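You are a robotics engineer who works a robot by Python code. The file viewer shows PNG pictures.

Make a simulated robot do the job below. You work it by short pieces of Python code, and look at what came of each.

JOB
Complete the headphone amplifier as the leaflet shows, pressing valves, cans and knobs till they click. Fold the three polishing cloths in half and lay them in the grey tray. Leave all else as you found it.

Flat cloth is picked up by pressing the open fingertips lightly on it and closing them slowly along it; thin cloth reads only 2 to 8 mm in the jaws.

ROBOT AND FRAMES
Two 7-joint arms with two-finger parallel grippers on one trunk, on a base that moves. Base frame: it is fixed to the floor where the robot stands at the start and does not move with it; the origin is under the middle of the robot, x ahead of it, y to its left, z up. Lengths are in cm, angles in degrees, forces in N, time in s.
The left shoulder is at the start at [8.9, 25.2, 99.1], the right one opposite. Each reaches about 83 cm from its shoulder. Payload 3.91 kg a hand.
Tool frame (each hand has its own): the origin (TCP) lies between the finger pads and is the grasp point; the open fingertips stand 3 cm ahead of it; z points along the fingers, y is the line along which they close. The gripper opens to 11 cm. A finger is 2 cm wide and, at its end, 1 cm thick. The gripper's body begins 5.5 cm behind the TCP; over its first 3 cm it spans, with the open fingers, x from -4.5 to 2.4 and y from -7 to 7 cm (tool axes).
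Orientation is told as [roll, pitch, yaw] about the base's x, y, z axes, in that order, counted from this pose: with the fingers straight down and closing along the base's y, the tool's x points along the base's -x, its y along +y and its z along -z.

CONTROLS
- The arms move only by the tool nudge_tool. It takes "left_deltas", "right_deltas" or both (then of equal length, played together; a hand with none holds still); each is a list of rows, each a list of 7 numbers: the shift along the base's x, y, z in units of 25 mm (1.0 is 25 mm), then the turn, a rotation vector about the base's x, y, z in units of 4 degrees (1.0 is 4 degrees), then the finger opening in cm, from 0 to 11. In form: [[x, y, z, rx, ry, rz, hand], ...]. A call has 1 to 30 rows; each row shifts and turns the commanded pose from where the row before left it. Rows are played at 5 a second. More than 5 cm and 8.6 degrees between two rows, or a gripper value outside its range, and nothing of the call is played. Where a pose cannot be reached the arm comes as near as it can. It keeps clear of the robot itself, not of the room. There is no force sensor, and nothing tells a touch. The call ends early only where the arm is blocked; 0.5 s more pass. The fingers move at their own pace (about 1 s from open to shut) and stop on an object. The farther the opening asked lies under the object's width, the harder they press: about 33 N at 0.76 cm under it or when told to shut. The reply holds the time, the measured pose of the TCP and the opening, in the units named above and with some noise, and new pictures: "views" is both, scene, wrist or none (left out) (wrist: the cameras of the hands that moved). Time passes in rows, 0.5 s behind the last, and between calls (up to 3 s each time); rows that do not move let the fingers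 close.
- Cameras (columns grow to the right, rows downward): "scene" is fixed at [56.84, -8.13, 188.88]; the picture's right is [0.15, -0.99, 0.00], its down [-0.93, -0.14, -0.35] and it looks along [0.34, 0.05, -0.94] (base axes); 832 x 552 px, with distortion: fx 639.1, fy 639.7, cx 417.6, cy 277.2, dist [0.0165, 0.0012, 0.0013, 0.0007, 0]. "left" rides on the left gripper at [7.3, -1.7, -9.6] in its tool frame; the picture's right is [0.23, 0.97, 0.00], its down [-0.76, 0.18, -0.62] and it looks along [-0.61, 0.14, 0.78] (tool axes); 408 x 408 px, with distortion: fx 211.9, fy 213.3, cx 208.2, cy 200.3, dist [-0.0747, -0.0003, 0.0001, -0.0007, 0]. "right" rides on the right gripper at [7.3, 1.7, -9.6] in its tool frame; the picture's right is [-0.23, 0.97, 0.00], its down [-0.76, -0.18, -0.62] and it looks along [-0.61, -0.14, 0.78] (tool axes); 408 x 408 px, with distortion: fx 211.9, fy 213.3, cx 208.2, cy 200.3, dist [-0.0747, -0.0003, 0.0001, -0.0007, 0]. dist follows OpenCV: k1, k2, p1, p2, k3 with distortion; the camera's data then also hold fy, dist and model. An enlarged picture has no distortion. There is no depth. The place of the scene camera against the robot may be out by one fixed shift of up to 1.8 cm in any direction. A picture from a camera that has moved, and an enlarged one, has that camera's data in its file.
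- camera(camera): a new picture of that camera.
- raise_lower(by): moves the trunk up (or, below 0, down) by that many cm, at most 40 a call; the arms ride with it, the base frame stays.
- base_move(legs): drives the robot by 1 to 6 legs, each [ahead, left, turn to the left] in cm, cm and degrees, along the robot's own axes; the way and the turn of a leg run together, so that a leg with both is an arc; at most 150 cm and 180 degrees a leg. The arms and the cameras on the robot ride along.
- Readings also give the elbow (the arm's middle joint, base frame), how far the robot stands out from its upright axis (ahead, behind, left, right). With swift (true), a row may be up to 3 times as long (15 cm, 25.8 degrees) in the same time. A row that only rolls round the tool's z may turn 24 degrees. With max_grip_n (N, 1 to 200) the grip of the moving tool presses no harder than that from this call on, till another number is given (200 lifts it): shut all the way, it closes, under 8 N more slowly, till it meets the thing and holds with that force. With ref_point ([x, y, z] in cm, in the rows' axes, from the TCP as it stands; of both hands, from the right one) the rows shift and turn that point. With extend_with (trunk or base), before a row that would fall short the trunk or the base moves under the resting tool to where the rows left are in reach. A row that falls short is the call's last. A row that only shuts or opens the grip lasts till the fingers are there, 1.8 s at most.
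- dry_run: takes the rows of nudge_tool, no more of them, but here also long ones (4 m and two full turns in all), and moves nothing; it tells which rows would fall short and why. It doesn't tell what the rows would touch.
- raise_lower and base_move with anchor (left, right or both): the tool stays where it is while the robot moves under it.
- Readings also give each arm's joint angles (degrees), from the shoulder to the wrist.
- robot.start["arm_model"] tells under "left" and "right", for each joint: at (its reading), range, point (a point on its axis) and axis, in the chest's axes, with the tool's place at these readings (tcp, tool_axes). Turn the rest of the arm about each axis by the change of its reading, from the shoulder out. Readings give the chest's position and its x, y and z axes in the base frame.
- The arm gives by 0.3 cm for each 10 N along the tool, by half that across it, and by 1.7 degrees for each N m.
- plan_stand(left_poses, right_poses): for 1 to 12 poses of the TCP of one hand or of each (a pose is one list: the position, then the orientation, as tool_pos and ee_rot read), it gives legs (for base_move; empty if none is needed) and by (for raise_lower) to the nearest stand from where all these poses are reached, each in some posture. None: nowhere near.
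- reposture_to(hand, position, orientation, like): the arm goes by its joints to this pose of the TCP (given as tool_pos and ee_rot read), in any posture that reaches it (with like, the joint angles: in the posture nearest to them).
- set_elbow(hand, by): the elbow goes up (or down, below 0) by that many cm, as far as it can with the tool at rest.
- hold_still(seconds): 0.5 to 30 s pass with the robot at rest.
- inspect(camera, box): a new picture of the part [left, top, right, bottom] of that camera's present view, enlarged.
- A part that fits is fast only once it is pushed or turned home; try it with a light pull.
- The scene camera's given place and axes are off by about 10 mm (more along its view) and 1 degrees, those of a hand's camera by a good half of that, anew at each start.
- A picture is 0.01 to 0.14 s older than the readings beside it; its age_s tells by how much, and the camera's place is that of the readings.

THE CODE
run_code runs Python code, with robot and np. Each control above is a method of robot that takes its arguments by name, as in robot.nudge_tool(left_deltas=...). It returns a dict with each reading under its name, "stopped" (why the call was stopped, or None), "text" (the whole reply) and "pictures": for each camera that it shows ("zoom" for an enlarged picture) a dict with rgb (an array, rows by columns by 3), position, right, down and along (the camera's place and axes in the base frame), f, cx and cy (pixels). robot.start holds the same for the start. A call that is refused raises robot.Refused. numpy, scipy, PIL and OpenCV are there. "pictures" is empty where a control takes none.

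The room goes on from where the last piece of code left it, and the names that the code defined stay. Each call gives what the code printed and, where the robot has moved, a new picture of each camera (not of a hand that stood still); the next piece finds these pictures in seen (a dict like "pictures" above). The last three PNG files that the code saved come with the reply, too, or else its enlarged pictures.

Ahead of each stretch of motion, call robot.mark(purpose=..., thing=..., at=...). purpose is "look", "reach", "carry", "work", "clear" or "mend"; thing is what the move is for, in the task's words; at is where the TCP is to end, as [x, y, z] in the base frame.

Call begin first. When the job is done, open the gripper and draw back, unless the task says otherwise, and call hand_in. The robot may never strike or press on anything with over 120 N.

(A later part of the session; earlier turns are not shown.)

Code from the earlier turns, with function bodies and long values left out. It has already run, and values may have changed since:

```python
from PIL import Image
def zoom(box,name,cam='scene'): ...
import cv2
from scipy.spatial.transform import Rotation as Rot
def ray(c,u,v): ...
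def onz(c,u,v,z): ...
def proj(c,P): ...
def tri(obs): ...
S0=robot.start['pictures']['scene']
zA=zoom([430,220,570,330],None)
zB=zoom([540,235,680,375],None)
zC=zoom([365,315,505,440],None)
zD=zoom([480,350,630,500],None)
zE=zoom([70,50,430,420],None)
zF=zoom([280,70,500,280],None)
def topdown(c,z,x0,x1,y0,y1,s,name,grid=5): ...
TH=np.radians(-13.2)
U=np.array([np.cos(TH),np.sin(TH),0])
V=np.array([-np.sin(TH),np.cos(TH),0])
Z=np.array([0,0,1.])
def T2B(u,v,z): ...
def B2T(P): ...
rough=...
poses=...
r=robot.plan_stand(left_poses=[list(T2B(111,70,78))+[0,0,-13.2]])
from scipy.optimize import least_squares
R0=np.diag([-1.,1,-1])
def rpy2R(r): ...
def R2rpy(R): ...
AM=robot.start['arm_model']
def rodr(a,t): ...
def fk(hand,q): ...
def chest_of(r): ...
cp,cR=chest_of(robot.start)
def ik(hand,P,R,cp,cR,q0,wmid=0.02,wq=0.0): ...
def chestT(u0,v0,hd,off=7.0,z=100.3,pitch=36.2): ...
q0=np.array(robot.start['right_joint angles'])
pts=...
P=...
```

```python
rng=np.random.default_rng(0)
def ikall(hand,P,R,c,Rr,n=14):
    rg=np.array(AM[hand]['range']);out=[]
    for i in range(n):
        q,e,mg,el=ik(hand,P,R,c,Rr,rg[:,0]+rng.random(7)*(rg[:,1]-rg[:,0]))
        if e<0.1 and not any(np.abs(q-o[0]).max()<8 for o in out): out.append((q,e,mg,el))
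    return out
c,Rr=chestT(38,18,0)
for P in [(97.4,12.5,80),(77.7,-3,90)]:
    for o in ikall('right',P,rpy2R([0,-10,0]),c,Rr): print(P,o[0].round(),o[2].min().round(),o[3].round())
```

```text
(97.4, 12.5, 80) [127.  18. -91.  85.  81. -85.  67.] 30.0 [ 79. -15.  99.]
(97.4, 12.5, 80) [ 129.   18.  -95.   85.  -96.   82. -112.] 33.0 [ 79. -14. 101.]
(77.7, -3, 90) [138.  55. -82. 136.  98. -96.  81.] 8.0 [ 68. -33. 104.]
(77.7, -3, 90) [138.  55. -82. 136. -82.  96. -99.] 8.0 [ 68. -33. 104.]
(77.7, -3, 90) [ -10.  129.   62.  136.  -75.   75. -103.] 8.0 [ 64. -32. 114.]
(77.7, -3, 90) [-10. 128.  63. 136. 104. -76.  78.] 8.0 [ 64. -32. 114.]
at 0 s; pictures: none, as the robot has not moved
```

```python
qg=np.array([129,18,-95,85,-96,82,-112.])
for u0,v0,hd in [(36,18,0),(39,18,0),(39,24,0)]:
  for tilt in (0,10,20):
    c,Rr=chestT(u0,v0,hd); print(u0,v0,hd,tilt)
    for P in pts:
        q,e,mg,el=ik('right',P,rpy2R([0,-tilt,0]),c,Rr,qg); print('  ',P,q.round(),round(e,2),mg.min().round(),el.round())
```

```text
36 18 0 0
   (97.4, 12.5, 80) [ 129.   12.  -96.   68.  -85.   87. -124.] 0.0 28.0 [ 78. -11. 101.]
   (106.7, -17.3, 85) [ 131.   25.  -91.   33.  -89.   94. -172.] 0.02 0.0 [ 76. -19. 102.]
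   (106.7, -17.3, 100) [ 144.   23.  -88.   29.  -90.  106. -172.] 2.26 0.0 [ 75. -17. 109.]
   (106, 9, 81) [ 128.   -1.  -92.   29.  -87.   90. -150.] 0.01 22.0 [ 78.  -4. 100.]
   (75, 18, 78) [130.  14. -97. 115. -90.  83. -80.] 0.0 29.0 [ 78. -13. 101.]
   (72.5, 2.5, 85) [135.  44. -89. 135. -80.  91. -89.] 0.0 9.0 [ 70. -28. 103.]
   (72.5, -9.6, 85) [ 128.   69.  -81.  138.  -82.   96. -110.] 0.0 6.0 [ 59. -37. 100.]
   (77.7, -13.7, 95) [ 141.   67.  -79.  121.  -72.  108. -122.] 0.0 7.0 [ 60. -37. 104.]
   (85, 5.7, 95) [ 145.   32.  -88.  102.  -72.   98. -108.] 0.0 17.0 [ 73. -22. 109.]
36 18 0 10
   (97.4, 12.5, 80) [ 129.   16.  -95.   79.  -96.   82. -116.] 0.0 33.0 [ 77. -13. 100.]
   (106.7, -17.3, 85) [ 130.   35.  -89.   54.  -92.   85. -162.] 0.0 10.0 [ 73. -24. 101.]
   (106.7, -17.3, 100) [ 145.   26.  -90.   36.  -89.   98. -171.] 0.0 1.0 [ 74. -19. 109.]
   (106, 9, 81) [ 128.    9.  -93.   51.  -94.   82. -137.] 0.0 32.0 [ 78.  -9. 100.]
   (75, 18, 78) [131.  13. -99. 120. -99.  84. -72.] 0.0 24.0 [ 78. -12. 102.]
   (72.5, 2.5, 85) [136.  44. -89. 142. -90.  91. -83.] 0.0 2.0 [ 70. -28. 103.]
   (72.5, -9.6, 85) [ 128.   72.  -81.  144.  -90.   93. -108.] 0.39 0.0 [ 58. -38. 100.]
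   (77.7, -13.7, 95) [ 137.   70.  -73.  127.  -78.  104. -121.] 0.0 11.0 [ 58. -38. 103.]
   (85, 5.7, 95) [ 144.   34.  -86.  109.  -81.   96. -104.] 0.0 19.0 [ 72. -23. 109.]
36 18 0 20
   (97.4, 12.5, 80) [ 129.   19.  -95.   88. -107.   79. -108.] 0.0 36.0 [ 77. -15. 100.]
   (106.7, -17.3, 85) [ 128.   42.  -87.   67.  -99.   77. -154.] 0.0 18.0 [ 71. -27. 100.]
   (106.7, -17.3, 100) [ 142.   36.  -85.   55.  -94.   91. -161.] 0.0 11.0 [ 72. -24. 107.]
   (106, 9, 81) [ 128.   15.  -93.   65. -103.   75. -127.] 0.0 38.0 [ 78. -13. 100.]
   (75, 18, 78) [ 133.   11. -102.  125. -109.   86.  -64.] 0.0 19.0 [ 78. -11. 103.]
   (72.5, 2.5, 85) [141.  42. -95. 144. -97.  88. -78.] 1.53 0.0 [ 70. -27. 106.]
   (72.5, -9.6, 85) [ 141.   73.  -94.  144.  -96.   86. -109.] 3.17 0.0 [ 57. -38. 102.]
   (77.7, -13.7, 95) [ 133.   74.  -67.  134.  -86.  100. -120.] 0.0 10.0 [ 56. -38. 102.]
   (85, 5.7, 95) [144.  35. -85. 117. -90.  94. -99.] 0.0 21.0 [ 72. -24. 108.]
39 18 0 0
   (97.4, 12.5, 80) [ 130.   15.  -96.   78.  -86.   86. -118.] 0.0 29.0 [ 80. -13. 101.]
   (106.7, -17.3, 85) [ 132.   35.  -93.   52.  -86.   93. -163.] 0.0 9.0 [ 77. -24. 102.]
   (106.7, -17.3, 100) [ 146.   25.  -93.   32.  -85.  108. -172.] 0.01 0.0 [ 77. -18. 109.]
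   (106, 9, 81) [ 129.    8.  -94.   50.  -85.   89. -139.] 0.0 26.0 [ 81.  -9. 100.]
   (75, 18, 78) [130.  14. -97. 120. -90.  83. -74.] 0.0 24.0 [ 81. -12. 101.]
   (72.5, 2.5, 85) [135.  44. -88. 141. -79.  90. -83.] 0.0 3.0 [ 73. -28. 103.]
   (72.5, -9.6, 85) [ 128.   72.  -80.  144.  -80.   97. -107.] 0.1 0.0 [ 61. -38. 100.]
   (77.7, -13.7, 95) [ 140.   70.  -75.  127.  -69.  109. -119.] 0.0 6.0 [ 61. -37. 103.]
   (85, 5.7, 95) [ 145.   34.  -87.  109.  -70.   98. -103.] 0.0 17.0 [ 75. -23. 109.]
39 18 0 10
   (97.4, 12.5, 80) [ 129.   18.  -95.   87.  -96.   82. -111.] 0.0 33.0 [ 80. -15. 101.]
   (106.7, -17.3, 85) [ 130.   42.  -89.   66.  -93.   86. -156.] 0.0 16.0 [ 74. -27. 101.]
   (106.7, -17.3, 100) [ 145.   35.  -89.   53.  -88.   99. -162.] 0.0 10.0 [ 75. -24. 109.]
   (106, 9, 81) [ 129.   14.  -94.   64.  -94.   82. -130.] 0.0 33.0 [ 81. -13. 100.]
   (75, 18, 78) [132.  12. -99. 125. -99.  84. -66.] 0.0 19.0 [ 81. -11. 102.]
   (72.5, 2.5, 85) [140.  43. -92. 144. -87.  89. -79.] 1.25 0.0 [ 73. -28. 105.]
   (72.5, -9.6, 85) [ 140.   73.  -92.  144.  -85.   91. -109.] 2.86 0.0 [ 60. -38. 102.]
   (77.7, -13.7, 95) [ 136.   73.  -69.  133.  -76.  105. -118.] 0.0 10.0 [ 60. -38. 102.]
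   (85, 5.7, 95) [145.  35. -85. 116. -79.  96. -99.] 0.0 19.0 [ 75. -24. 109.]
39 18 0 20
   (97.4, 12.5, 80) [ 129.   21.  -96.   95. -107.   80. -103.] 0.0 35.0 [ 80. -16. 100.]
   (106.7, -17.3, 85) [ 128.   48.  -86.   78. -100.   78. -150.] 0.0 22.0 [ 72. -30. 100.]
   (106.7, -17.3, 100) [ 142.   42.  -84.   67.  -94.   92. -155.] 0.0 17.0 [ 73. -27. 107.]
   (106, 9, 81) [ 128.   19.  -94.   75. -104.   77. -121.] 0.0 38.0 [ 80. -15. 100.]
   (75, 18, 78) [ 134.    9. -103.  129. -108.   87.  -58.] 0.0 15.0 [ 81.  -9. 103.]
   (72.5, 2.5, 85) [147.  39. -98. 144. -93.  86. -75.] 3.77 0.0 [ 74. -26. 108.]
   (72.5, -9.6, 85) [ 148.   74. -100.  144.  -91.   86. -110.] 5.64 0.0 [ 59. -38. 103.]
   (77.7, -13.7, 95) [ 131.   77.  -62.  139.  -83.  101. -118.] 0.0 5.0 [ 58. -39. 101.]
   (85, 5.7, 95) [145.  36. -84. 122. -88.  95. -94.] 0.0 20.0 [ 75. -25. 108.]
39 24 0 0
   (97.4, 12.5, 80) [ 130.   24.  -95.   84.  -86.   86. -121.] 0.0 29.0 [ 79. -12. 101.]
   (106.7, -17.3, 85) [ 132.   37.  -93.   45.  -87.   94. -172.] 0.0 0.0 [ 76. -19. 102.]
   (106.7, -17.3, 100) [ 144.   33.  -88.   39.  -90.  108. -172.] 2.0 0.0 [ 76. -17. 108.]
   (106, 9, 81) [ 129.   17.  -95.   56.  -86.   88. -141.] 0.0 27.0 [ 80.  -8. 101.]
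   (75, 18, 78) [129.  25. -97. 128. -91.  84. -77.] 0.0 16.0 [ 79. -12. 100.]
   (72.5, 2.5, 85) [132.  58. -85. 144. -80.  94. -94.] 0.0 0.0 [ 68. -28. 102.]
   (72.5, -9.6, 85) [ 115.   84.  -67.  142.  -81.   98. -121.] 0.0 2.0 [ 54. -34.  99.]
   (77.7, -13.7, 95) [ 135.   78.  -70.  123.  -72.  112. -131.] 0.0 3.0 [ 57. -33. 102.]
   (85, 5.7, 95) [ 145.   43.  -86.  112.  -71.  100. -109.] 0.0 15.0 [ 73. -22. 108.]
39 24 0 10
   (97.4, 12.5, 80) [ 129.   28.  -94.   93.  -97.   83. -114.] 0.0 32.0 [ 78. -14. 100.]
   (106.7, -17.3, 85) [ 130.   45.  -88.   61.  -93.   86. -164.] 0.0 8.0 [ 73. -23. 101.]
   (106.7, -17.3, 100) [ 145.   37.  -89.   46.  -89.   99. -171.] 0.0 1.0 [ 74. -19. 108.]
   (106, 9, 81) [ 129.   23.  -93.   69.  -95.   82. -133.] 0.0 33.0 [ 79. -11. 100.]
   (75, 18, 78) [ 131.   23. -100.  133. -101.   85.  -69.] 0.0 11.0 [ 79. -12. 101.]
   (72.5, 2.5, 85) [142.  57. -94. 144. -85.  88. -93.] 2.71 0.0 [ 68. -27. 104.]
   (72.5, -9.6, 85) [ 129.   87.  -81.  144.  -87.   92. -123.] 1.67 0.0 [ 52. -34. 100.]
   (77.7, -13.7, 95) [ 127.   82.  -60.  129.  -78.  107. -131.] 0.0 8.0 [ 55. -34. 101.]
   (85, 5.7, 95) [ 144.   45.  -83.  119.  -79.   98. -105.] 0.0 17.0 [ 72. -23. 107.]
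39 24 0 20
   (97.4, 12.5, 80) [ 128.   30.  -94.  101. -108.   80. -107.] 0.0 35.0 [ 78. -15. 100.]
   (106.7, -17.3, 85) [ 127.   52.  -84.   73.  -99.   77. -159.] 0.0 13.0 [ 71. -25. 100.]
   (106.7, -17.3, 100) [ 142.   45.  -83.   61.  -95.   92. -164.] 0.0 8.0 [ 72. -23. 106.]
   (106, 9, 81) [ 128.   27.  -93.   80. -105.   76. -125.] 0.0 39.0 [ 79. -14. 100.]
   (75, 18, 78) [ 134.   20. -103.  138. -111.   87.  -60.] 0.0 6.0 [ 80. -10. 103.]
   (72.5, 2.5, 85) [ 149.   55. -101.  144.  -91.   85.  -91.] 5.47 0.0 [ 68. -27. 107.]
   (72.5, -9.6, 85) [ 141.   91.  -93.  144.  -92.   86. -127.] 4.26 0.0 [ 50. -35. 100.]
   (77.7, -13.7, 95) [ 113.   87.  -46.  135.  -83.   99. -132.] 0.0 9.0 [ 52. -34. 100.]
   (85, 5.7, 95) [ 143.   47.  -82.  126.  -88.   96. -101.] 0.0 18.0 [ 71. -24. 107.]
at 0 s; pictures: none, as the robot has not moved
```

```python
def RT(tilt,yaw): return rpy2R([0,-tilt,yaw])
job=[((97.5,3.4,81),0,0),((97.4,12.5,81),0,0),((97.4,12.5,95),0,0),((85,5.7,95),0,0),((85,-13,95),0,0),((106.7,-17.3,85),18,0),((106.7,-17.3,99),18,0),((106,9.2,80.5),18,0),((106,9.2,93),18,0),((78,-7,86),18,0),((78,-7,97),18,0),((77.7,-13.7,88),18,0),((77.7,-13.7,97),18,0),((94.7,-18,80),15,70),((96.8,-3.6,78.5),12,80),((96.8,-3.6,78.5),12,-80),((75,18,78.5),12,0),((72.5,2.5,84.5),12,0),((72.5,-9.6,84.5),12,0)]
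for u0,v0,hd in [(35,14,0),(35.5,9,0)]:
    c,Rr=chestT(u0,v0,hd); print(u0,v0,hd)
    for P,t,y in job:
        q,e,mg,el=ik('right',P,RT(t,y),c,Rr,qg); print('  ',P,t,y,q.round(),round(e,2),mg.min().round(),el.round())
ql=np.array(robot.start['left_joint angles'])
c,Rr=chestT(35,12,0)
for P,t,y in [((72,36,97),40,-80),((68,36,97),45,-75),((68,36,93),50,-75),((76,38,97),40,-85),((64,32,92),50,-65)]:
    q,e,mg,el=ik('left',P,RT(t,y),c,Rr,ql); R=RT(t,y);print('L ',P,t,y,q.round(),round(e,2),mg.min().round(),el.round(),'cam',(np.array(P)+R@[7.3,-1.7,-9.6]).round())
```

```text
35 14 0
   (97.5, 3.4, 81) 0 0 [ 130.   18.  -95.   70.  -85.   88. -128.] 0.0 27.0 [ 76. -19. 101.]
   (97.4, 12.5, 81) 0 0 [ 130.    4.  -95.   58.  -85.   88. -126.] 0.0 27.0 [ 77. -11. 101.]
   (97.4, 12.5, 95) 0 0 [ 143.    1.  -93.   50.  -75.   99. -131.] 0.0 16.0 [ 76.  -9. 109.]
   (85, 5.7, 95) 0 0 [ 145.   25.  -89.   97.  -72.   97. -107.] 0.0 18.0 [ 73. -22. 109.]
   (85, -13, 95) 0 0 [ 144.   52.  -87.  104.  -75.  103. -125.] 0.0 12.0 [ 65. -36. 106.]
   (106.7, -17.3, 85) 18 0 [ 129.   36.  -88.   63.  -98.   78. -153.] 0.0 19.0 [ 72. -28. 101.]
   (106.7, -17.3, 99) 18 0 [ 142.   30.  -86.   51.  -93.   91. -159.] 0.0 13.0 [ 73. -25. 108.]
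   (106, 9.2, 80.5) 18 0 [ 127.    5.  -93.   52. -101.   76. -131.] 0.0 28.0 [ 77. -11. 100.]
   (106, 9.2, 93) 18 0 [ 138.    3.  -90.   46.  -94.   86. -136.] 0.0 26.0 [ 76. -10. 106.]
   (78, -7, 86) 18 0 [132.  55. -86. 137. -99.  91. -99.] 0.0 7.0 [ 65. -37. 102.]
   (78, -7, 97) 18 0 [ 144.   53.  -77.  129.  -82.  100. -103.] 0.0 15.0 [ 65. -36. 107.]
   (77.7, -13.7, 88) 18 0 [ 129.   68.  -77.  137.  -95.   93. -112.] 0.0 7.0 [ 59. -41. 100.]
   (77.7, -13.7, 97) 18 0 [ 141.   64.  -73.  130.  -82.  102. -114.] 0.0 13.0 [ 60. -40. 104.]
   (94.7, -18, 80) 15 70 [ 162.   44. -147.  113.  -97.   38. -172.] 12.76 0.0 [ 65. -33. 112.]
   (96.8, -3.6, 78.5) 12 80 [ 160.   22. -147.  108.  -91.   28. -172.] 11.7 0.0 [ 71. -22. 114.]
   (96.8, -3.6, 78.5) 12 -80 [ 131.   24. -102.   77.  -92.   90.  -47.] 0.0 25.0 [ 75. -22. 101.]
   (75, 18, 78.5) 12 0 [132.   6. -99. 114. -99.  84. -72.] 0.0 29.0 [ 77. -12. 102.]
   (72.5, 2.5, 84.5) 12 0 [137.  36. -91. 138. -93.  89. -78.] 0.0 6.0 [ 72. -28. 104.]
   (72.5, -9.6, 84.5) 12 0 [131.  63. -85. 144. -93.  92. -99.] 0.24 0.0 [ 61. -39. 101.]
35.5 9 0
   (97.5, 3.4, 81) 0 0 [ 130.   11.  -95.   66.  -85.   87. -125.] 0.0 28.0 [ 77. -20. 101.]
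   (97.4, 12.5, 81) 0 0 [ 129.   -4.  -94.   50.  -85.   88. -126.] 0.0 19.0 [ 77. -11. 101.]
   (97.4, 12.5, 95) 0 0 [ 143.   -9.  -92.   39.  -76.   99. -131.] 0.0 14.0 [ 75.  -8. 108.]
   (85, 5.7, 95) 0 0 [ 145.   17.  -89.   92.  -71.   96. -104.] 0.0 19.0 [ 75. -23. 110.]
   (85, -13, 95) 0 0 [ 144.   46.  -88.  105.  -73.  101. -119.] 0.0 14.0 [ 68. -38. 107.]
   (106.7, -17.3, 85) 18 0 [ 130.   33.  -89.   66.  -98.   79. -146.] 0.0 26.0 [ 74. -32. 101.]
   (106.7, -17.3, 99) 18 0 [ 142.   27.  -87.   55.  -93.   91. -152.] 0.0 20.0 [ 74. -29. 108.]
   (106, 9.2, 80.5) 18 0 [ 127.   -3.  -93.   44. -101.   76. -131.] 0.0 20.0 [ 77. -11.  99.]
   (106, 9.2, 93) 18 0 [ 138.   -6.  -90.   37.  -94.   86. -137.] 0.0 17.0 [ 76. -10. 106.]
   (78, -7, 86) 18 0 [135.  45. -89. 135. -98.  91. -90.] 0.0 9.0 [ 69. -38. 103.]
   (78, -7, 97) 18 0 [146.  43. -80. 128. -81.  98. -95.] 0.0 16.0 [ 68. -37. 109.]
   (77.7, -13.7, 88) 18 0 [ 133.   59.  -82.  138.  -95.   93. -102.] 0.0 6.0 [ 64. -43. 102.]
   (77.7, -13.7, 97) 18 0 [ 144.   56.  -76.  131.  -81.  100. -104.] 0.0 13.0 [ 64. -42. 106.]
   (94.7, -18, 80) 15 70 [ 163.   38. -147.  113.  -92.   35. -172.] 10.84 0.0 [ 67. -35. 113.]
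   (96.8, -3.6, 78.5) 12 80 [ 151.   24. -131.  105.  -90.   42. -172.] 10.58 0.0 [ 73. -28. 111.]
   (96.8, -3.6, 78.5) 12 -80 [ 131.   17. -102.   74.  -91.   90.  -43.] 0.0 25.0 [ 77. -23. 101.]
   (75, 18, 78.5) 12 0 [132.  -2. -98. 105. -98.  84. -71.] 0.0 21.0 [ 77. -12. 102.]
   (72.5, 2.5, 84.5) 12 0 [138.  25. -92. 133. -92.  88. -72.] 0.0 11.0 [ 75. -28. 105.]
   (72.5, -9.6, 84.5) 12 0 [133.  52. -88. 144. -93.  91. -88.] 0.0 0.0 [ 67. -40. 102.]
L  (72, 36, 97) 40 -80 [  86.   39.    2.  137.  -68.  115. -172.] 3.41 0.0 [65. 58. 85.] cam [ 68.  47. 100.]
L  (68, 36, 97) 45 -75 [  77.   38.   15.  143.  -65.  115. -172.] 0.48 0.0 [63. 58. 81.] cam [63. 47. 99.]
L  (68, 36, 93) 50 -75 [  71.   33.   18.  144.  -68.  115. -172.] 3.45 0.0 [62. 56. 78.] cam [63. 47. 94.]
L  (76, 38, 97) 40 -85 [  90.   39.   -2.  132.  -67.  115. -172.] 7.89 0.0 [66. 58. 86.] cam [ 73.  50. 100.]
L  (64, 32, 92) 50 -65 [  69.   31.   17.  144.  -74.  115. -172.] 7.29 0.0 [61. 55. 77.] cam [57. 42. 93.]
at 0 s; pictures: none, as the robot has not moved
```

```python
c,Rr=chestT(34.5,13,0)
camL=np.array([7.3,-1.7,-9.6]); CL=np.array([[0.23,0.97,0],[-0.76,0.18,-0.62],[-0.61,0.14,0.78]])
rgL=np.array(AM['left']['range'])
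def cost(q):
    p,R,pt=fk('left',q); p=c+Rr@p; R=Rr@R; cam=p+R@camL
    d=CL@(R.T@(np.array([79,-4,84])-cam)); uv=212*d[:2]/d[2]+[208,200]
    mg=np.minimum(q-rgL[:,0],rgL[:,1]-q); el=c+Rr@pt[3]
    return np.r_[(uv[0]-208)/25,(uv[1]-115)/15,(cam[0]-64)/2,(cam[2]-100)/3,(p[1]-35)/1,np.maximum(0,15-mg)/2,(q-ql)/40,max(0,el[1]-64),max(0,92-el[2])]
s=least_squares(cost,ql-[0,0,0,0,0,10,0]); q=s.x;p,R,pt=fk('left',q); p=c+Rr@p; R=Rr@R
print(q.round(),p,R2rpy(R),p+R@camL,c+Rr@pt[3],c+Rr@pt[5],cost(q)[:5],np.degrees(np.linalg.norm(Rot.from_matrix(R@R0.T).as_rotvec())))
Lpark=(p.copy(),R.copy())
tiles={}
def avgzoom(box,n=3,cam='scene'):
    zs=[robot.inspect(camera=cam,box=box)['pictures']['zoom'] for i in range(n)]
    z=dict(zs[0]); z['rgb']=np.mean([a['rgb'] for a in zs],0).round().astype(np.uint8); return z
for nm,box in dict(A=[435,225,555,315],B=[545,240,670,325],C=[365,320,470,405],D=[435,315,555,405],E=[510,335,640,425],F=[405,380,535,470],G=[495,400,625,500],H=[480,280,600,360]).items():
    tiles[nm]=avgzoom(box); print(nm,tiles[nm]['f'])
for a,b in zip('abc','ABC'): Image.fromarray(tiles[b]['rgb']).save(a+'.png')
```

```text
[  97.   52.   -8.  129.  -59.   96. -157.] [ 70.8   34.52 104.84] [-25.57 -43.02 -46.04] [ 64.52  44.79 106.73] [62.5  64.33 91.51] [ 68.59  48.63 117.37] [-0.77  0.32  0.26  2.24 -0.48] 73.1107960833671
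A 3912.3
B 4147.5
C 4151.5
D 3919.4
E 3915.8
F 3923.0
G 3533.8
H 4403.8
at 0 s; pictures: a.png, b.png, c.png
```

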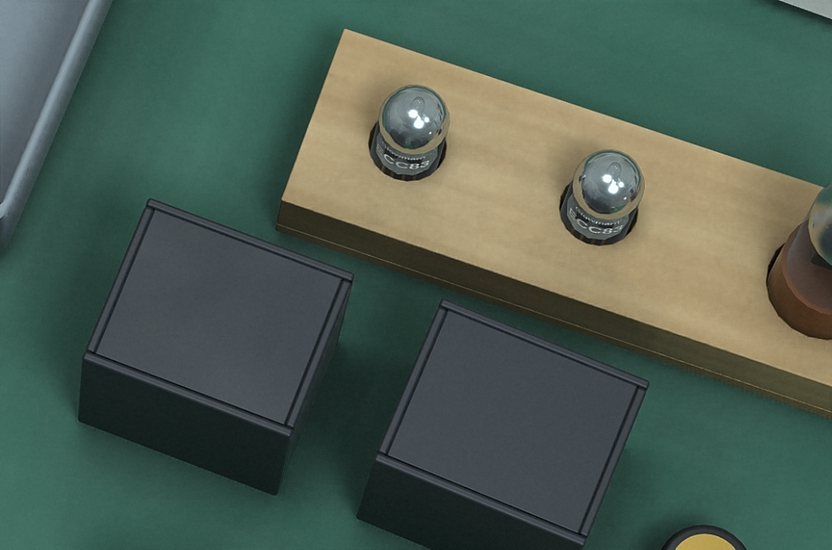

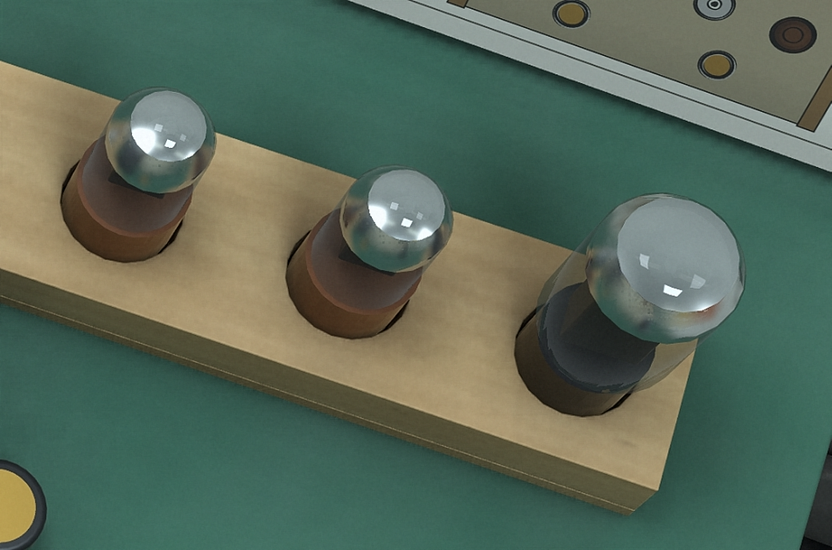

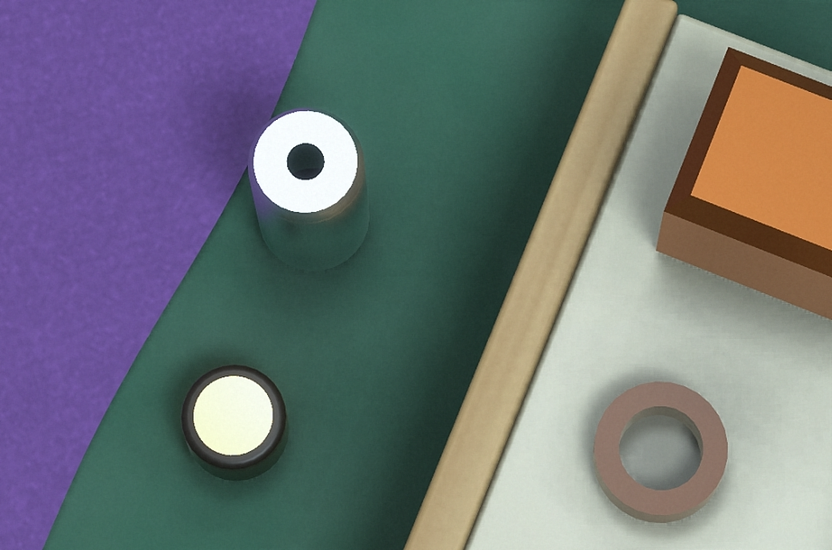

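```python
import pickle
st=robot.start
def leg_to(u,v,hd_t,st):
    x,y,h=st['robot x, y, heading']; P=T2B(u,v,0); dth=(np.degrees(TH)+hd_t)-h
    d=Rot.from_euler('z',-h-dth/2,degrees=True).apply([P[0]-x,P[1]-y,0])
    k=1 if abs(dth)<1e-3 else np.radians(dth/2)/np.sin(np.radians(dth/2))
    return [round(float(d[0]*k),2),round(float(d[1]*k),2),round(float(dth),2)]
leg=leg_to(34.5,13,0,st);print(leg)
robot.mark(purpose='reach',thing='transformer cover',at=[float(a) for a in T2B(68,-14.4,108)])
st=robot.base_move(legs=[leg]); print(st['text'])
print(B2T(st['robot x, y, heading'][:2]+[0]))
```

```text
[35.52, 9.01, -13.3]
clock: 2.7
left_tool_pos: [87.85, 2.71, 98.23]
left_ee_rot: [0.0, 0.0, -13.4]
left_gripper_width: 10.99
left_joint angles: [132.4, 22.2, -66.4, 94.2, -81.7, 115.3, -105.4]
left_elbow: [83.92, 30.2, 103.7]
right_tool_pos: [63.05, -29.29, 107.91]
right_ee_rot: [0.4, -0.3, -13.2]
right_gripper_width: 10.99
right_joint angles: [26.3, 125.7, 51.5, 120.3, -39.8, 98.5, -125.2]
right_elbow: [39.2, -47.9, 119.8]
trunk travel left (down, up): [-25.0, 26.4]
robot x, y, heading: [36.66, 5.13, -12.8]
stands out: [55.0, 32.0, 43.0, 59.0]
chest position: [43.7, 3.3, 100.29]
chest axes: [[0.7859, -0.1813, -0.5912], [0.2246, 0.9744, -0.0001], [0.5761, -0.1327, 0.8065]]
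[34.52 13.37  0.  ]
at 3 s; pictures: scene, right, left
```

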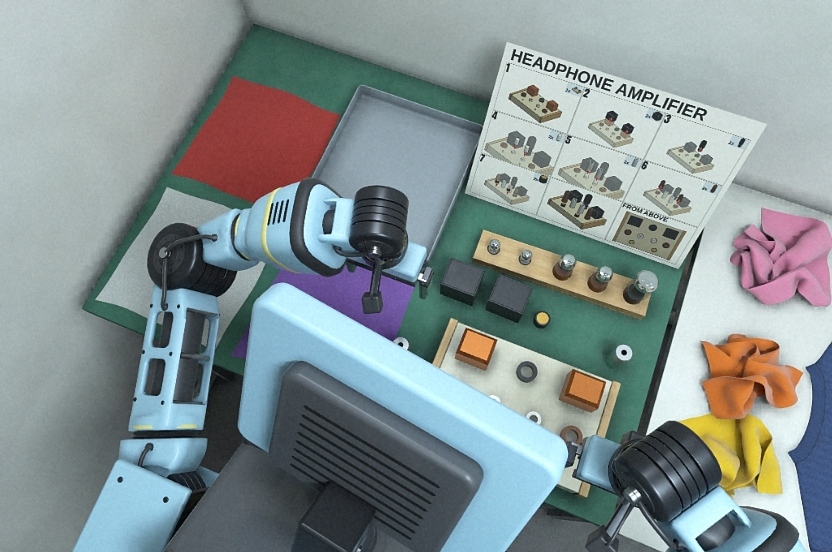

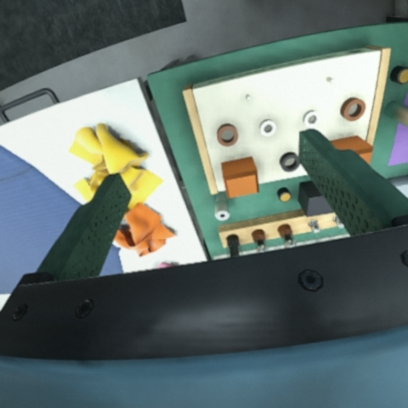

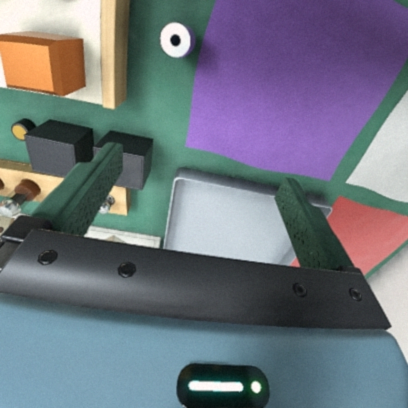

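```python
import time
def mosaic(cam,box=(0,0,408,272),k=3):
    # undistorted k-times mosaic of a hand camera
    step=408/k*0.88; l,t,r_,b=box
    nx=int(np.ceil((r_-l)/step)); ny=int(np.ceil((b-t)/step)); w=(r_-l)/nx; h=(b-t)/ny; s=max(w,h)
    zs=[]
    for j in range(ny):
        for i in range(nx):
            cx=l+(i+.5)*w; cy=t+(j+.5)*h; hs=s/2*1.08
            cx=np.clip(cx,hs,408-hs); cy=np.clip(cy,hs,408-hs)
            zs.append(robot.inspect(camera=cam,box=[int(round(cx-hs)),int(round(cy-hs)),int(round(cx+hs)),int(round(cy+hs))])['pictures']['zoom'])
    F=212.0*k
    x0=min((-z['cx'])/z['f'] for z in zs);x1=max((407-z['cx'])/z['f'] for z in zs);y0=min((-z['cy'])/z['f'] for z in zs);y1=max((407-z['cy'])/z['f'] for z in zs)
    W=int((x1-x0)*F);H=int((y1-y0)*F);CX=-x0*F;CY=-y0*F
    acc=np.zeros((H,W,3),np.float32);wt=np.zeros((H,W),np.float32)
    w1=np.minimum(np.arange(408)+1,408-np.arange(408)).clip(0,20).astype(np.float32);w2=np.outer(w1,w1)
    for z in zs:
        s_=F/z['f'];M=np.array([[s_,0,CX-z['cx']*s_],[0,s_,CY-z['cy']*s_]])
        ww=cv2.warpAffine(w2,M,(W,H));acc+=cv2.warpAffine(z['rgb'].astype(np.float32),M,(W,H),flags=cv2.INTER_CUBIC,borderMode=cv2.BORDER_REPLICATE)*ww[...,None];wt+=ww
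    im=(acc/np.maximum(wt,1e-6)[...,None]).clip(0,255).astype(np.uint8)
    o={k_:np.mean([z[k_] for z in zs],0) for k_ in ('position','right','down','along')}
    o.update(f=F,cx=CX,cy=CY,rgb=im,cam=cam,spread=np.std([z['position'] for z in zs],0),fs=[z['f'] for z in zs],valid=wt>1)
    return o
t0=time.time(); M={}
M['r0']=mosaic('right',(150,30,408,260)); M['l0']=mosaic('left',(0,0,408,290)); print(time.time()-t0)
for k in M: print(k,M[k]['position'],M[k]['spread'],M[k]['fs'],M[k]['rgb'].shape, repr(M[k]['right'][0]))
Image.fromarray(M['r0']['rgb']).save('a.png');Image.fromarray(M['l0']['rgb']).save('b.png')
```

```text
11.2667076587677
r0 [ 56.22 -26.05 117.44] [0. 0. 0.] [631.1, 602.8, 521.2, 684.9, 666.7, 603.3] (863, 982, 3) np.float64(0.4452)
l0 [ 80.38   2.71 107.8 ] [0. 0. 0.] [503.0, 653.9, 657.2, 520.4, 636.3, 751.5, 754.5, 644.8, 646.8, 757.4, 758.9, 655.0] (1129, 1595, 3) np.float64(0.0053)
at 3 s; pictures: a.png, b.png
```

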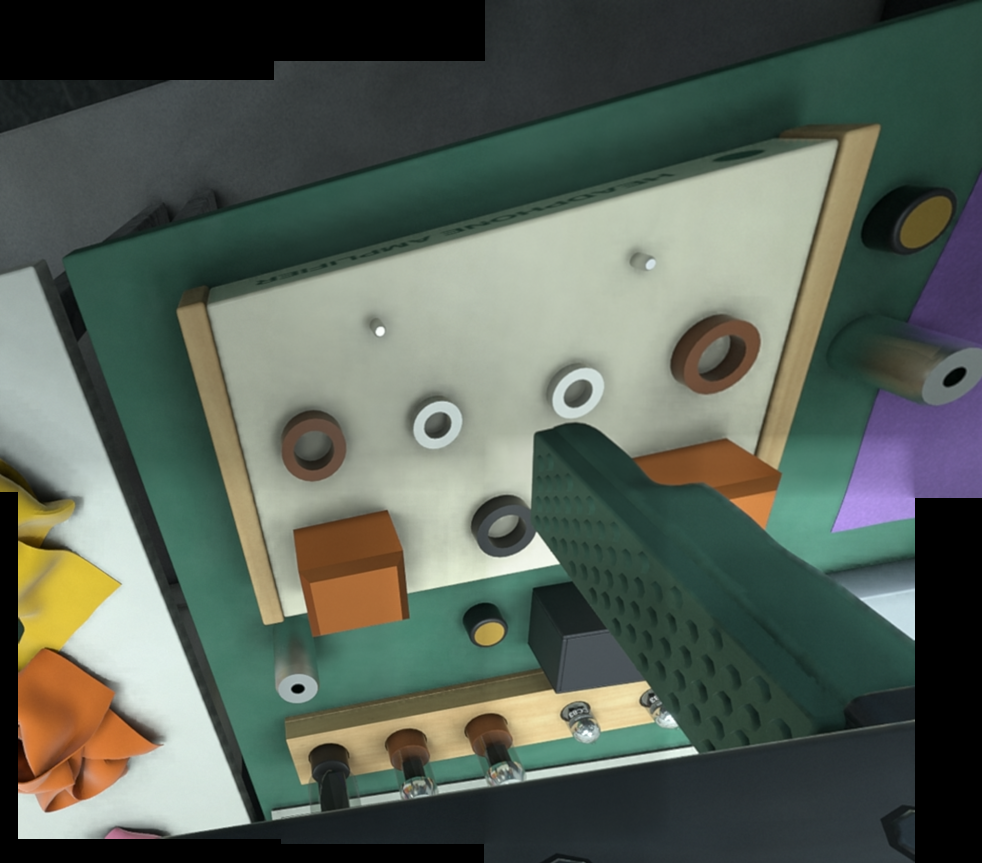

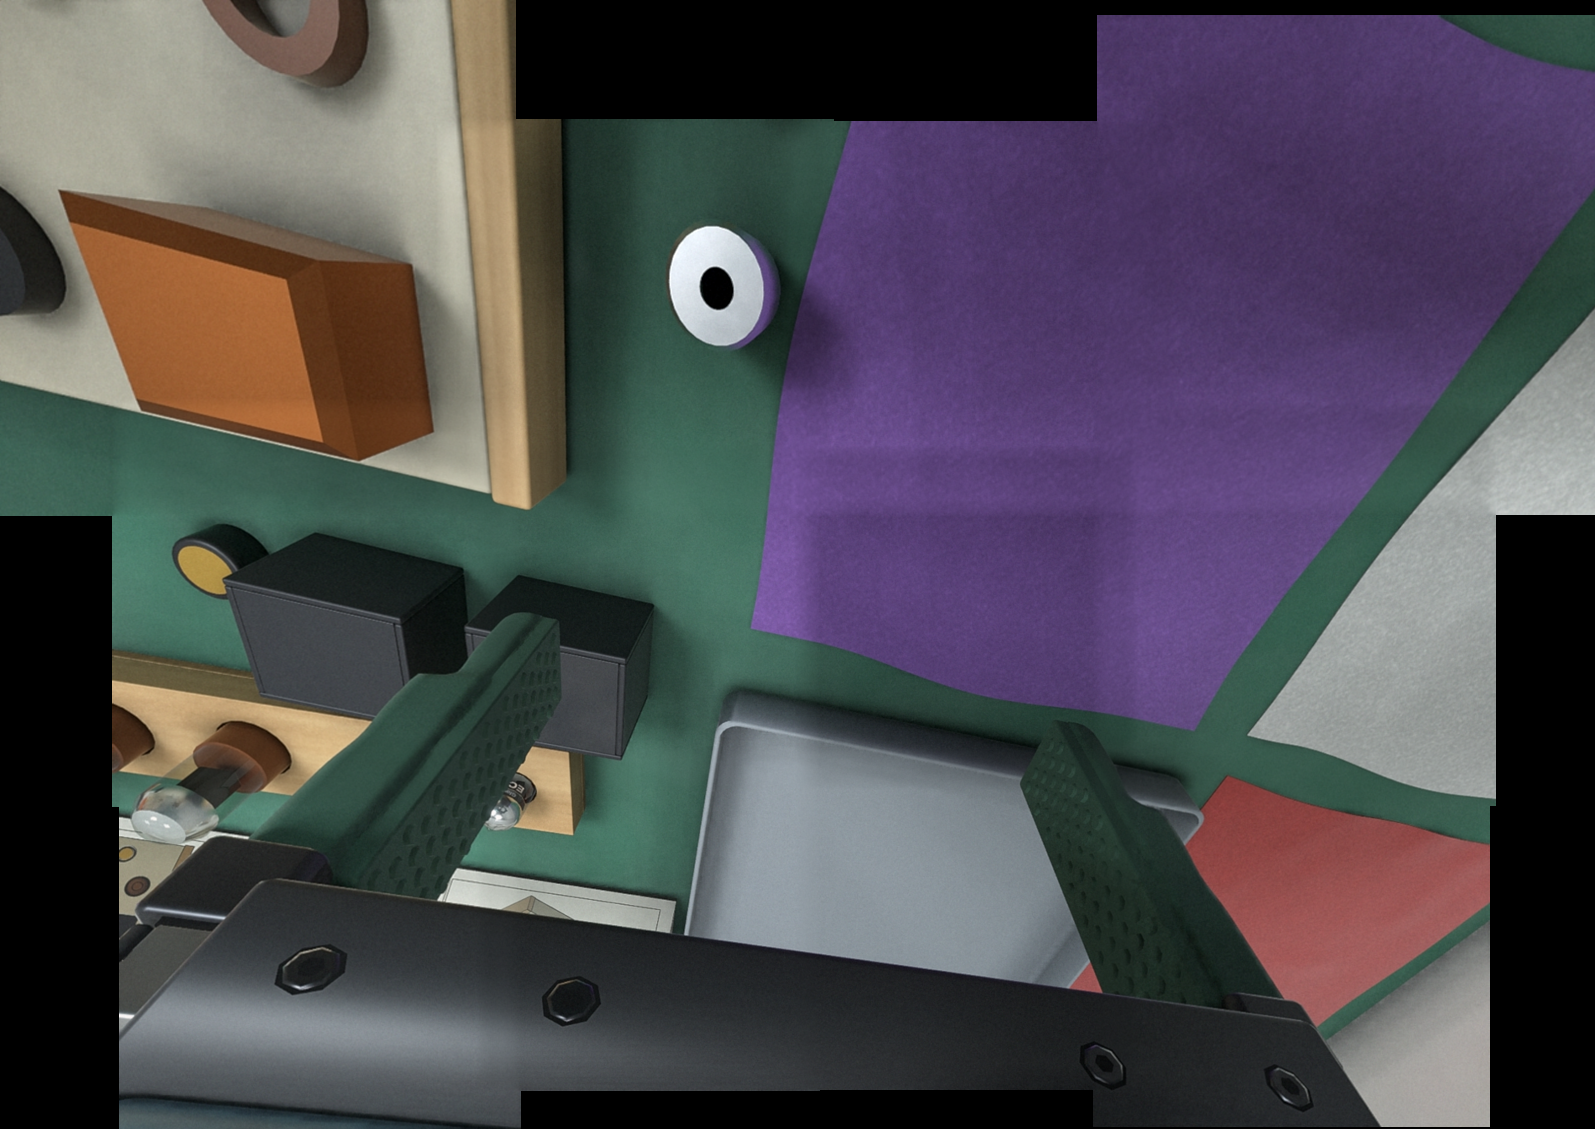

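```python
RTB=np.stack([U,V,Z],1)   # table->base
def pose_of(st,h): return np.array(st[h+'_tool_pos'],float),rpy2R(st[h+'_ee_rot'])
def poseT(st,h):
    p,R=pose_of(st,h); return RTB.T@p,RTB.T@R
CMD={h:list(poseT(st,h))+[11.0] for h in ('left','right')}
def path(h,wps,vmax=4.0,wmax=7.0,ease=True,n=None,start=None):
    """wps: list of (p,R,grip) in table axes (None keeps); returns list of absolute poses, one a row"""
    cur=list(start or CMD[h]); K=[cur]
    for w in wps:
        w=list(w)+[None]*(3-len(w)); cur=[np.array(w[0],float) if w[0] is not None else cur[0],w[1] if w[1] is not None else cur[1],w[2] if w[2] is not None else cur[2]]; K.append(cur)
    L=[max(np.linalg.norm(b[0]-a[0])/vmax,np.degrees(Rot.from_matrix(b[1]@a[1].T).magnitude())/wmax,1e-6) for a,b in zip(K,K[1:])]
    S=np.r_[0,np.cumsum(L)]
    if n is None: n=max(1,int(np.ceil(S[-1]+(1.0 if ease and S[-1]>1 else 0))))
    w=np.ones(n)
    if ease and n>=3: w[0]=w[-1]=.5
    ss=np.cumsum(w)/w.sum()*S[-1]; out=[]
    for s in ss:
        i=min(np.searchsorted(S,s-1e-9)-1,len(L)-1); i=max(i,0); t=(s-S[i])/L[i]; a,b=K[i],K[i+1]
        out.append([a[0]+t*(b[0]-a[0]),Rot.from_rotvec(t*Rot.from_matrix(b[1]@a[1].T).as_rotvec()).as_matrix()@a[1],a[2]+t*(b[2]-a[2])])
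    return out
def rows_of(h,ps,start=None):
    prev=start or CMD[h]; rows=[]
    for p in ps:
        rows.append([float(x) for x in np.r_[RTB@(p[0]-prev[0])/2.5,RTB@np.degrees(Rot.from_matrix(p[1]@prev[1].T).as_rotvec())/4,np.clip(p[2],0,11)]]); prev=p
    return rows
def show(st,hs=('left','right')):
    for h in hs:
        p,R=poseT(st,h); print(h,'T',p,R2rpy(R),'w',st[h+'_gripper_width'],'dcmd',p-CMD[h][0],np.degrees(Rot.from_matrix(R@CMD[h][1].T).as_rotvec()),'q',np.round(st[h+'_joint angles']))
    print('t',st['clock'],'stopped',st['stopped'],'chest',B2T(st['chest position']))
def play(left=None,right=None,dry=False,**kw):
    global st
    a={}
    if left and right:
        n=max(len(left),len(right)); left=left+[left[-1]]*(n-len(left)); right=right+[right[-1]]*(n-len(right))
    if left: a['left_deltas']=rows_of('left',left)
    if right: a['right_deltas']=rows_of('right',right)
    if dry: r=robot.dry_run(**a); print(r['text']); return r
    st=robot.nudge_tool(**a,**kw)
    for h,ps in (('left',left),('right',right)):
        if ps:
            CMD[h]=list(ps[-1])
            if st['stopped']: CMD[h][:2]=poseT(st,h)
    if st['stopped']: print(st['text'])
    show(st,[h for h,ps in (('left',left),('right',right)) if ps]); return st
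def mark(purpose,thing,pT): robot.mark(purpose=purpose,thing=thing,at=[round(float(a),1) for a in RTB@np.array(pT,float)])
pl=path('left',[(Lpark[0]+[0,0.5,-1],Lpark[1])]); print(len(pl))
play(left=pl,dry=True)
```

```text
12
every row is in reach
at 3 s; pictures: scene
```

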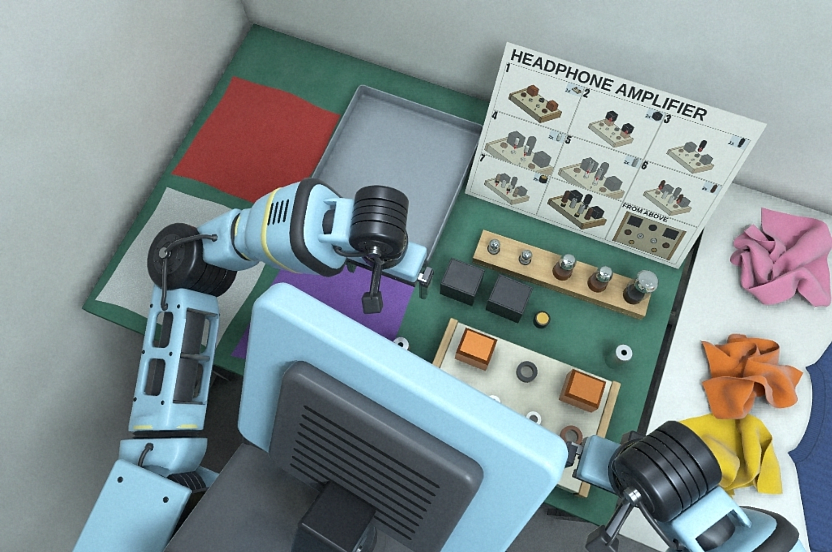

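```python
mark('clear','left hand, out of the way of the amplifier work',pl[-1][0])
play(left=pl)
c,Rr=chest_of(st); c=RTB.T@c; Rr=RTB.T@Rr
P=np.array([81,-3,100.]);R=RT(0,0)
q,e,mg,el=ik('right',P,R,c,Rr,qg);print(q,e,el)
mark('reach','transformer cover',P)
try:
    st=robot.reposture_to(hand='right',position=[float(a) for a in RTB@P],orientation=[float(a) for a in R2rpy(RTB@R)],like=[float(a) for a in q])
    CMD['right'][:2]=[P,R]; print(st['text']); show(st)
except robot.Refused as ex: print('refused',ex)
```

```text
left T [ 70.8   34.94 103.92] [-25.2 -43.4 -46.2] w 10.99 dcmd [ 0.   -0.08  0.08] [-0.08 -0.46  0.1 ] q [ 102.   68.  -22.  130.  -53.   81. -168.]
t 5.5 stopped None chest [ 41.77  13.17 100.37]
[ 149.64   38.25  -84.47  105.91  -66.21  103.6  -108.35] 0.0013887416173928983 [ 69.09 -30.2  110.6 ]
clock: 11.0
left_tool_pos: [76.93, 17.86, 103.92]
left_ee_rot: [-25.3, -43.2, -59.3]
left_gripper_width: 10.99
left_joint angles: [102.8, 69.1, -23.7, 130.4, -52.7, 80.7, -167.9]
left_elbow: [70.5, 54.4, 96.39]
right_tool_pos: [78.26, -21.43, 100.02]
right_ee_rot: [-0.1, -0.2, -13.4]
right_gripper_width: 10.99
right_joint angles: [153.1, 38.4, -88.7, 105.8, -64.6, 101.2, -109.3]
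right_elbow: [59.81, -45.1, 111.78]
trunk travel left (down, up): [-25.0, 26.4]
robot x, y, heading: [36.7, 5.14, -12.8]
stands out: [51.0, 32.0, 64.0, 50.0]
chest position: [43.71, 3.26, 100.26]
chest axes: [[0.7859, -0.1813, -0.5911], [0.2248, 0.9744, 0.0], [0.576, -0.1328, 0.8066]]
left T [ 70.82  34.96 103.92] [-25.3 -43.2 -46.1] w 10.99 dcmd [ 0.02 -0.07  0.08] [ 0.01 -0.27  0.13] q [ 103.   69.  -24.  130.  -53.   81. -168.]
right T [ 81.09  -2.99 100.02] [-0.1 -0.2 -0.2] w 10.99 dcmd [0.09 0.01 0.02] [-0.1 -0.2 -0.2] q [ 153.   38.  -89.  106.  -65.  101. -109.]
t 11.0 stopped None chest [ 41.81  13.16 100.26]
at 11 s; pictures: scene, right, left
```

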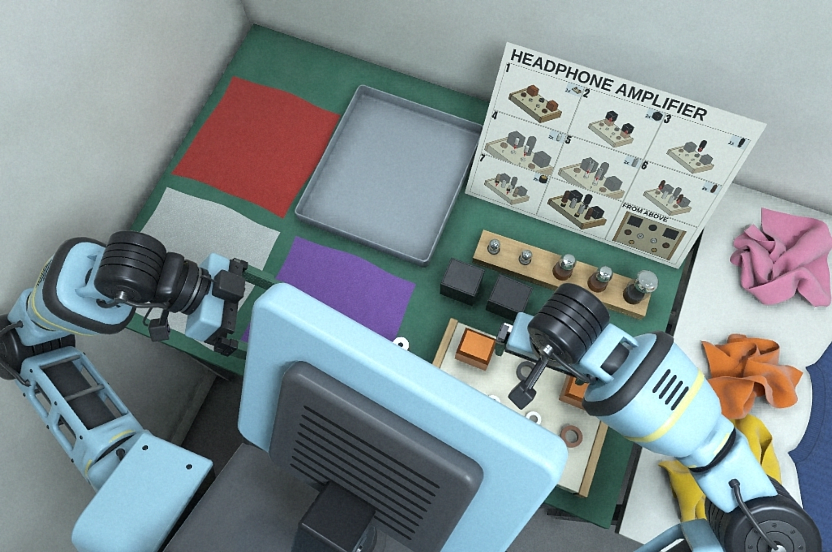

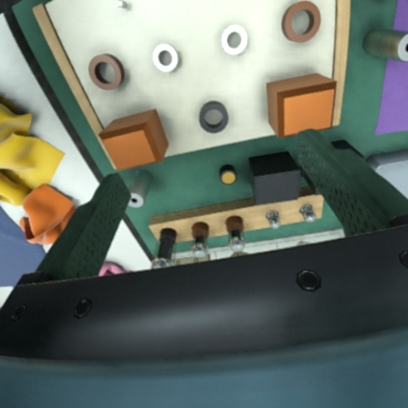

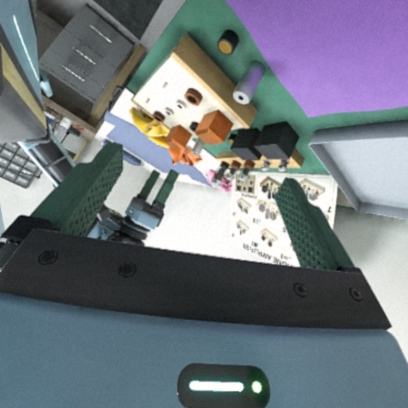

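```python
zw=None
im=Image.fromarray(S0['rgb']).crop((120,340,280,520)).resize((800,900),Image.BICUBIC); im.save('c.png')
for uv in [(212,380),(165,472),(218,381),(172,474)]: print(uv,[B2T(onz(S0,*uv,z)) for z in (0,8)])
M['r1']=mosaic('right',(20,0,408,280)); M['l1']=mosaic('left',(120,20,320,200),k=5)
Image.fromarray(M['r1']['rgb']).save('a.png');Image.fromarray(M['l1']['rgb']).save('b.png')
M['r1']['tool']=poseT(st,'right');M['l1']['tool']=poseT(st,'left')
```

```text
(212, 380) [array([69.09, 75.66,  0.  ]), array([68.59, 72.67,  8.  ])]
(165, 472) [array([41.14, 75.45,  0.  ]), array([41.82, 72.47,  8.  ])]
(218, 381) [array([69.49, 73.87,  0.  ]), array([68.97, 70.95,  8.  ])]
(172, 474) [array([41.39, 73.36,  0.  ]), array([42.06, 70.46,  8.  ])]
at 11 s; pictures: c.png, a.png, b.png
```

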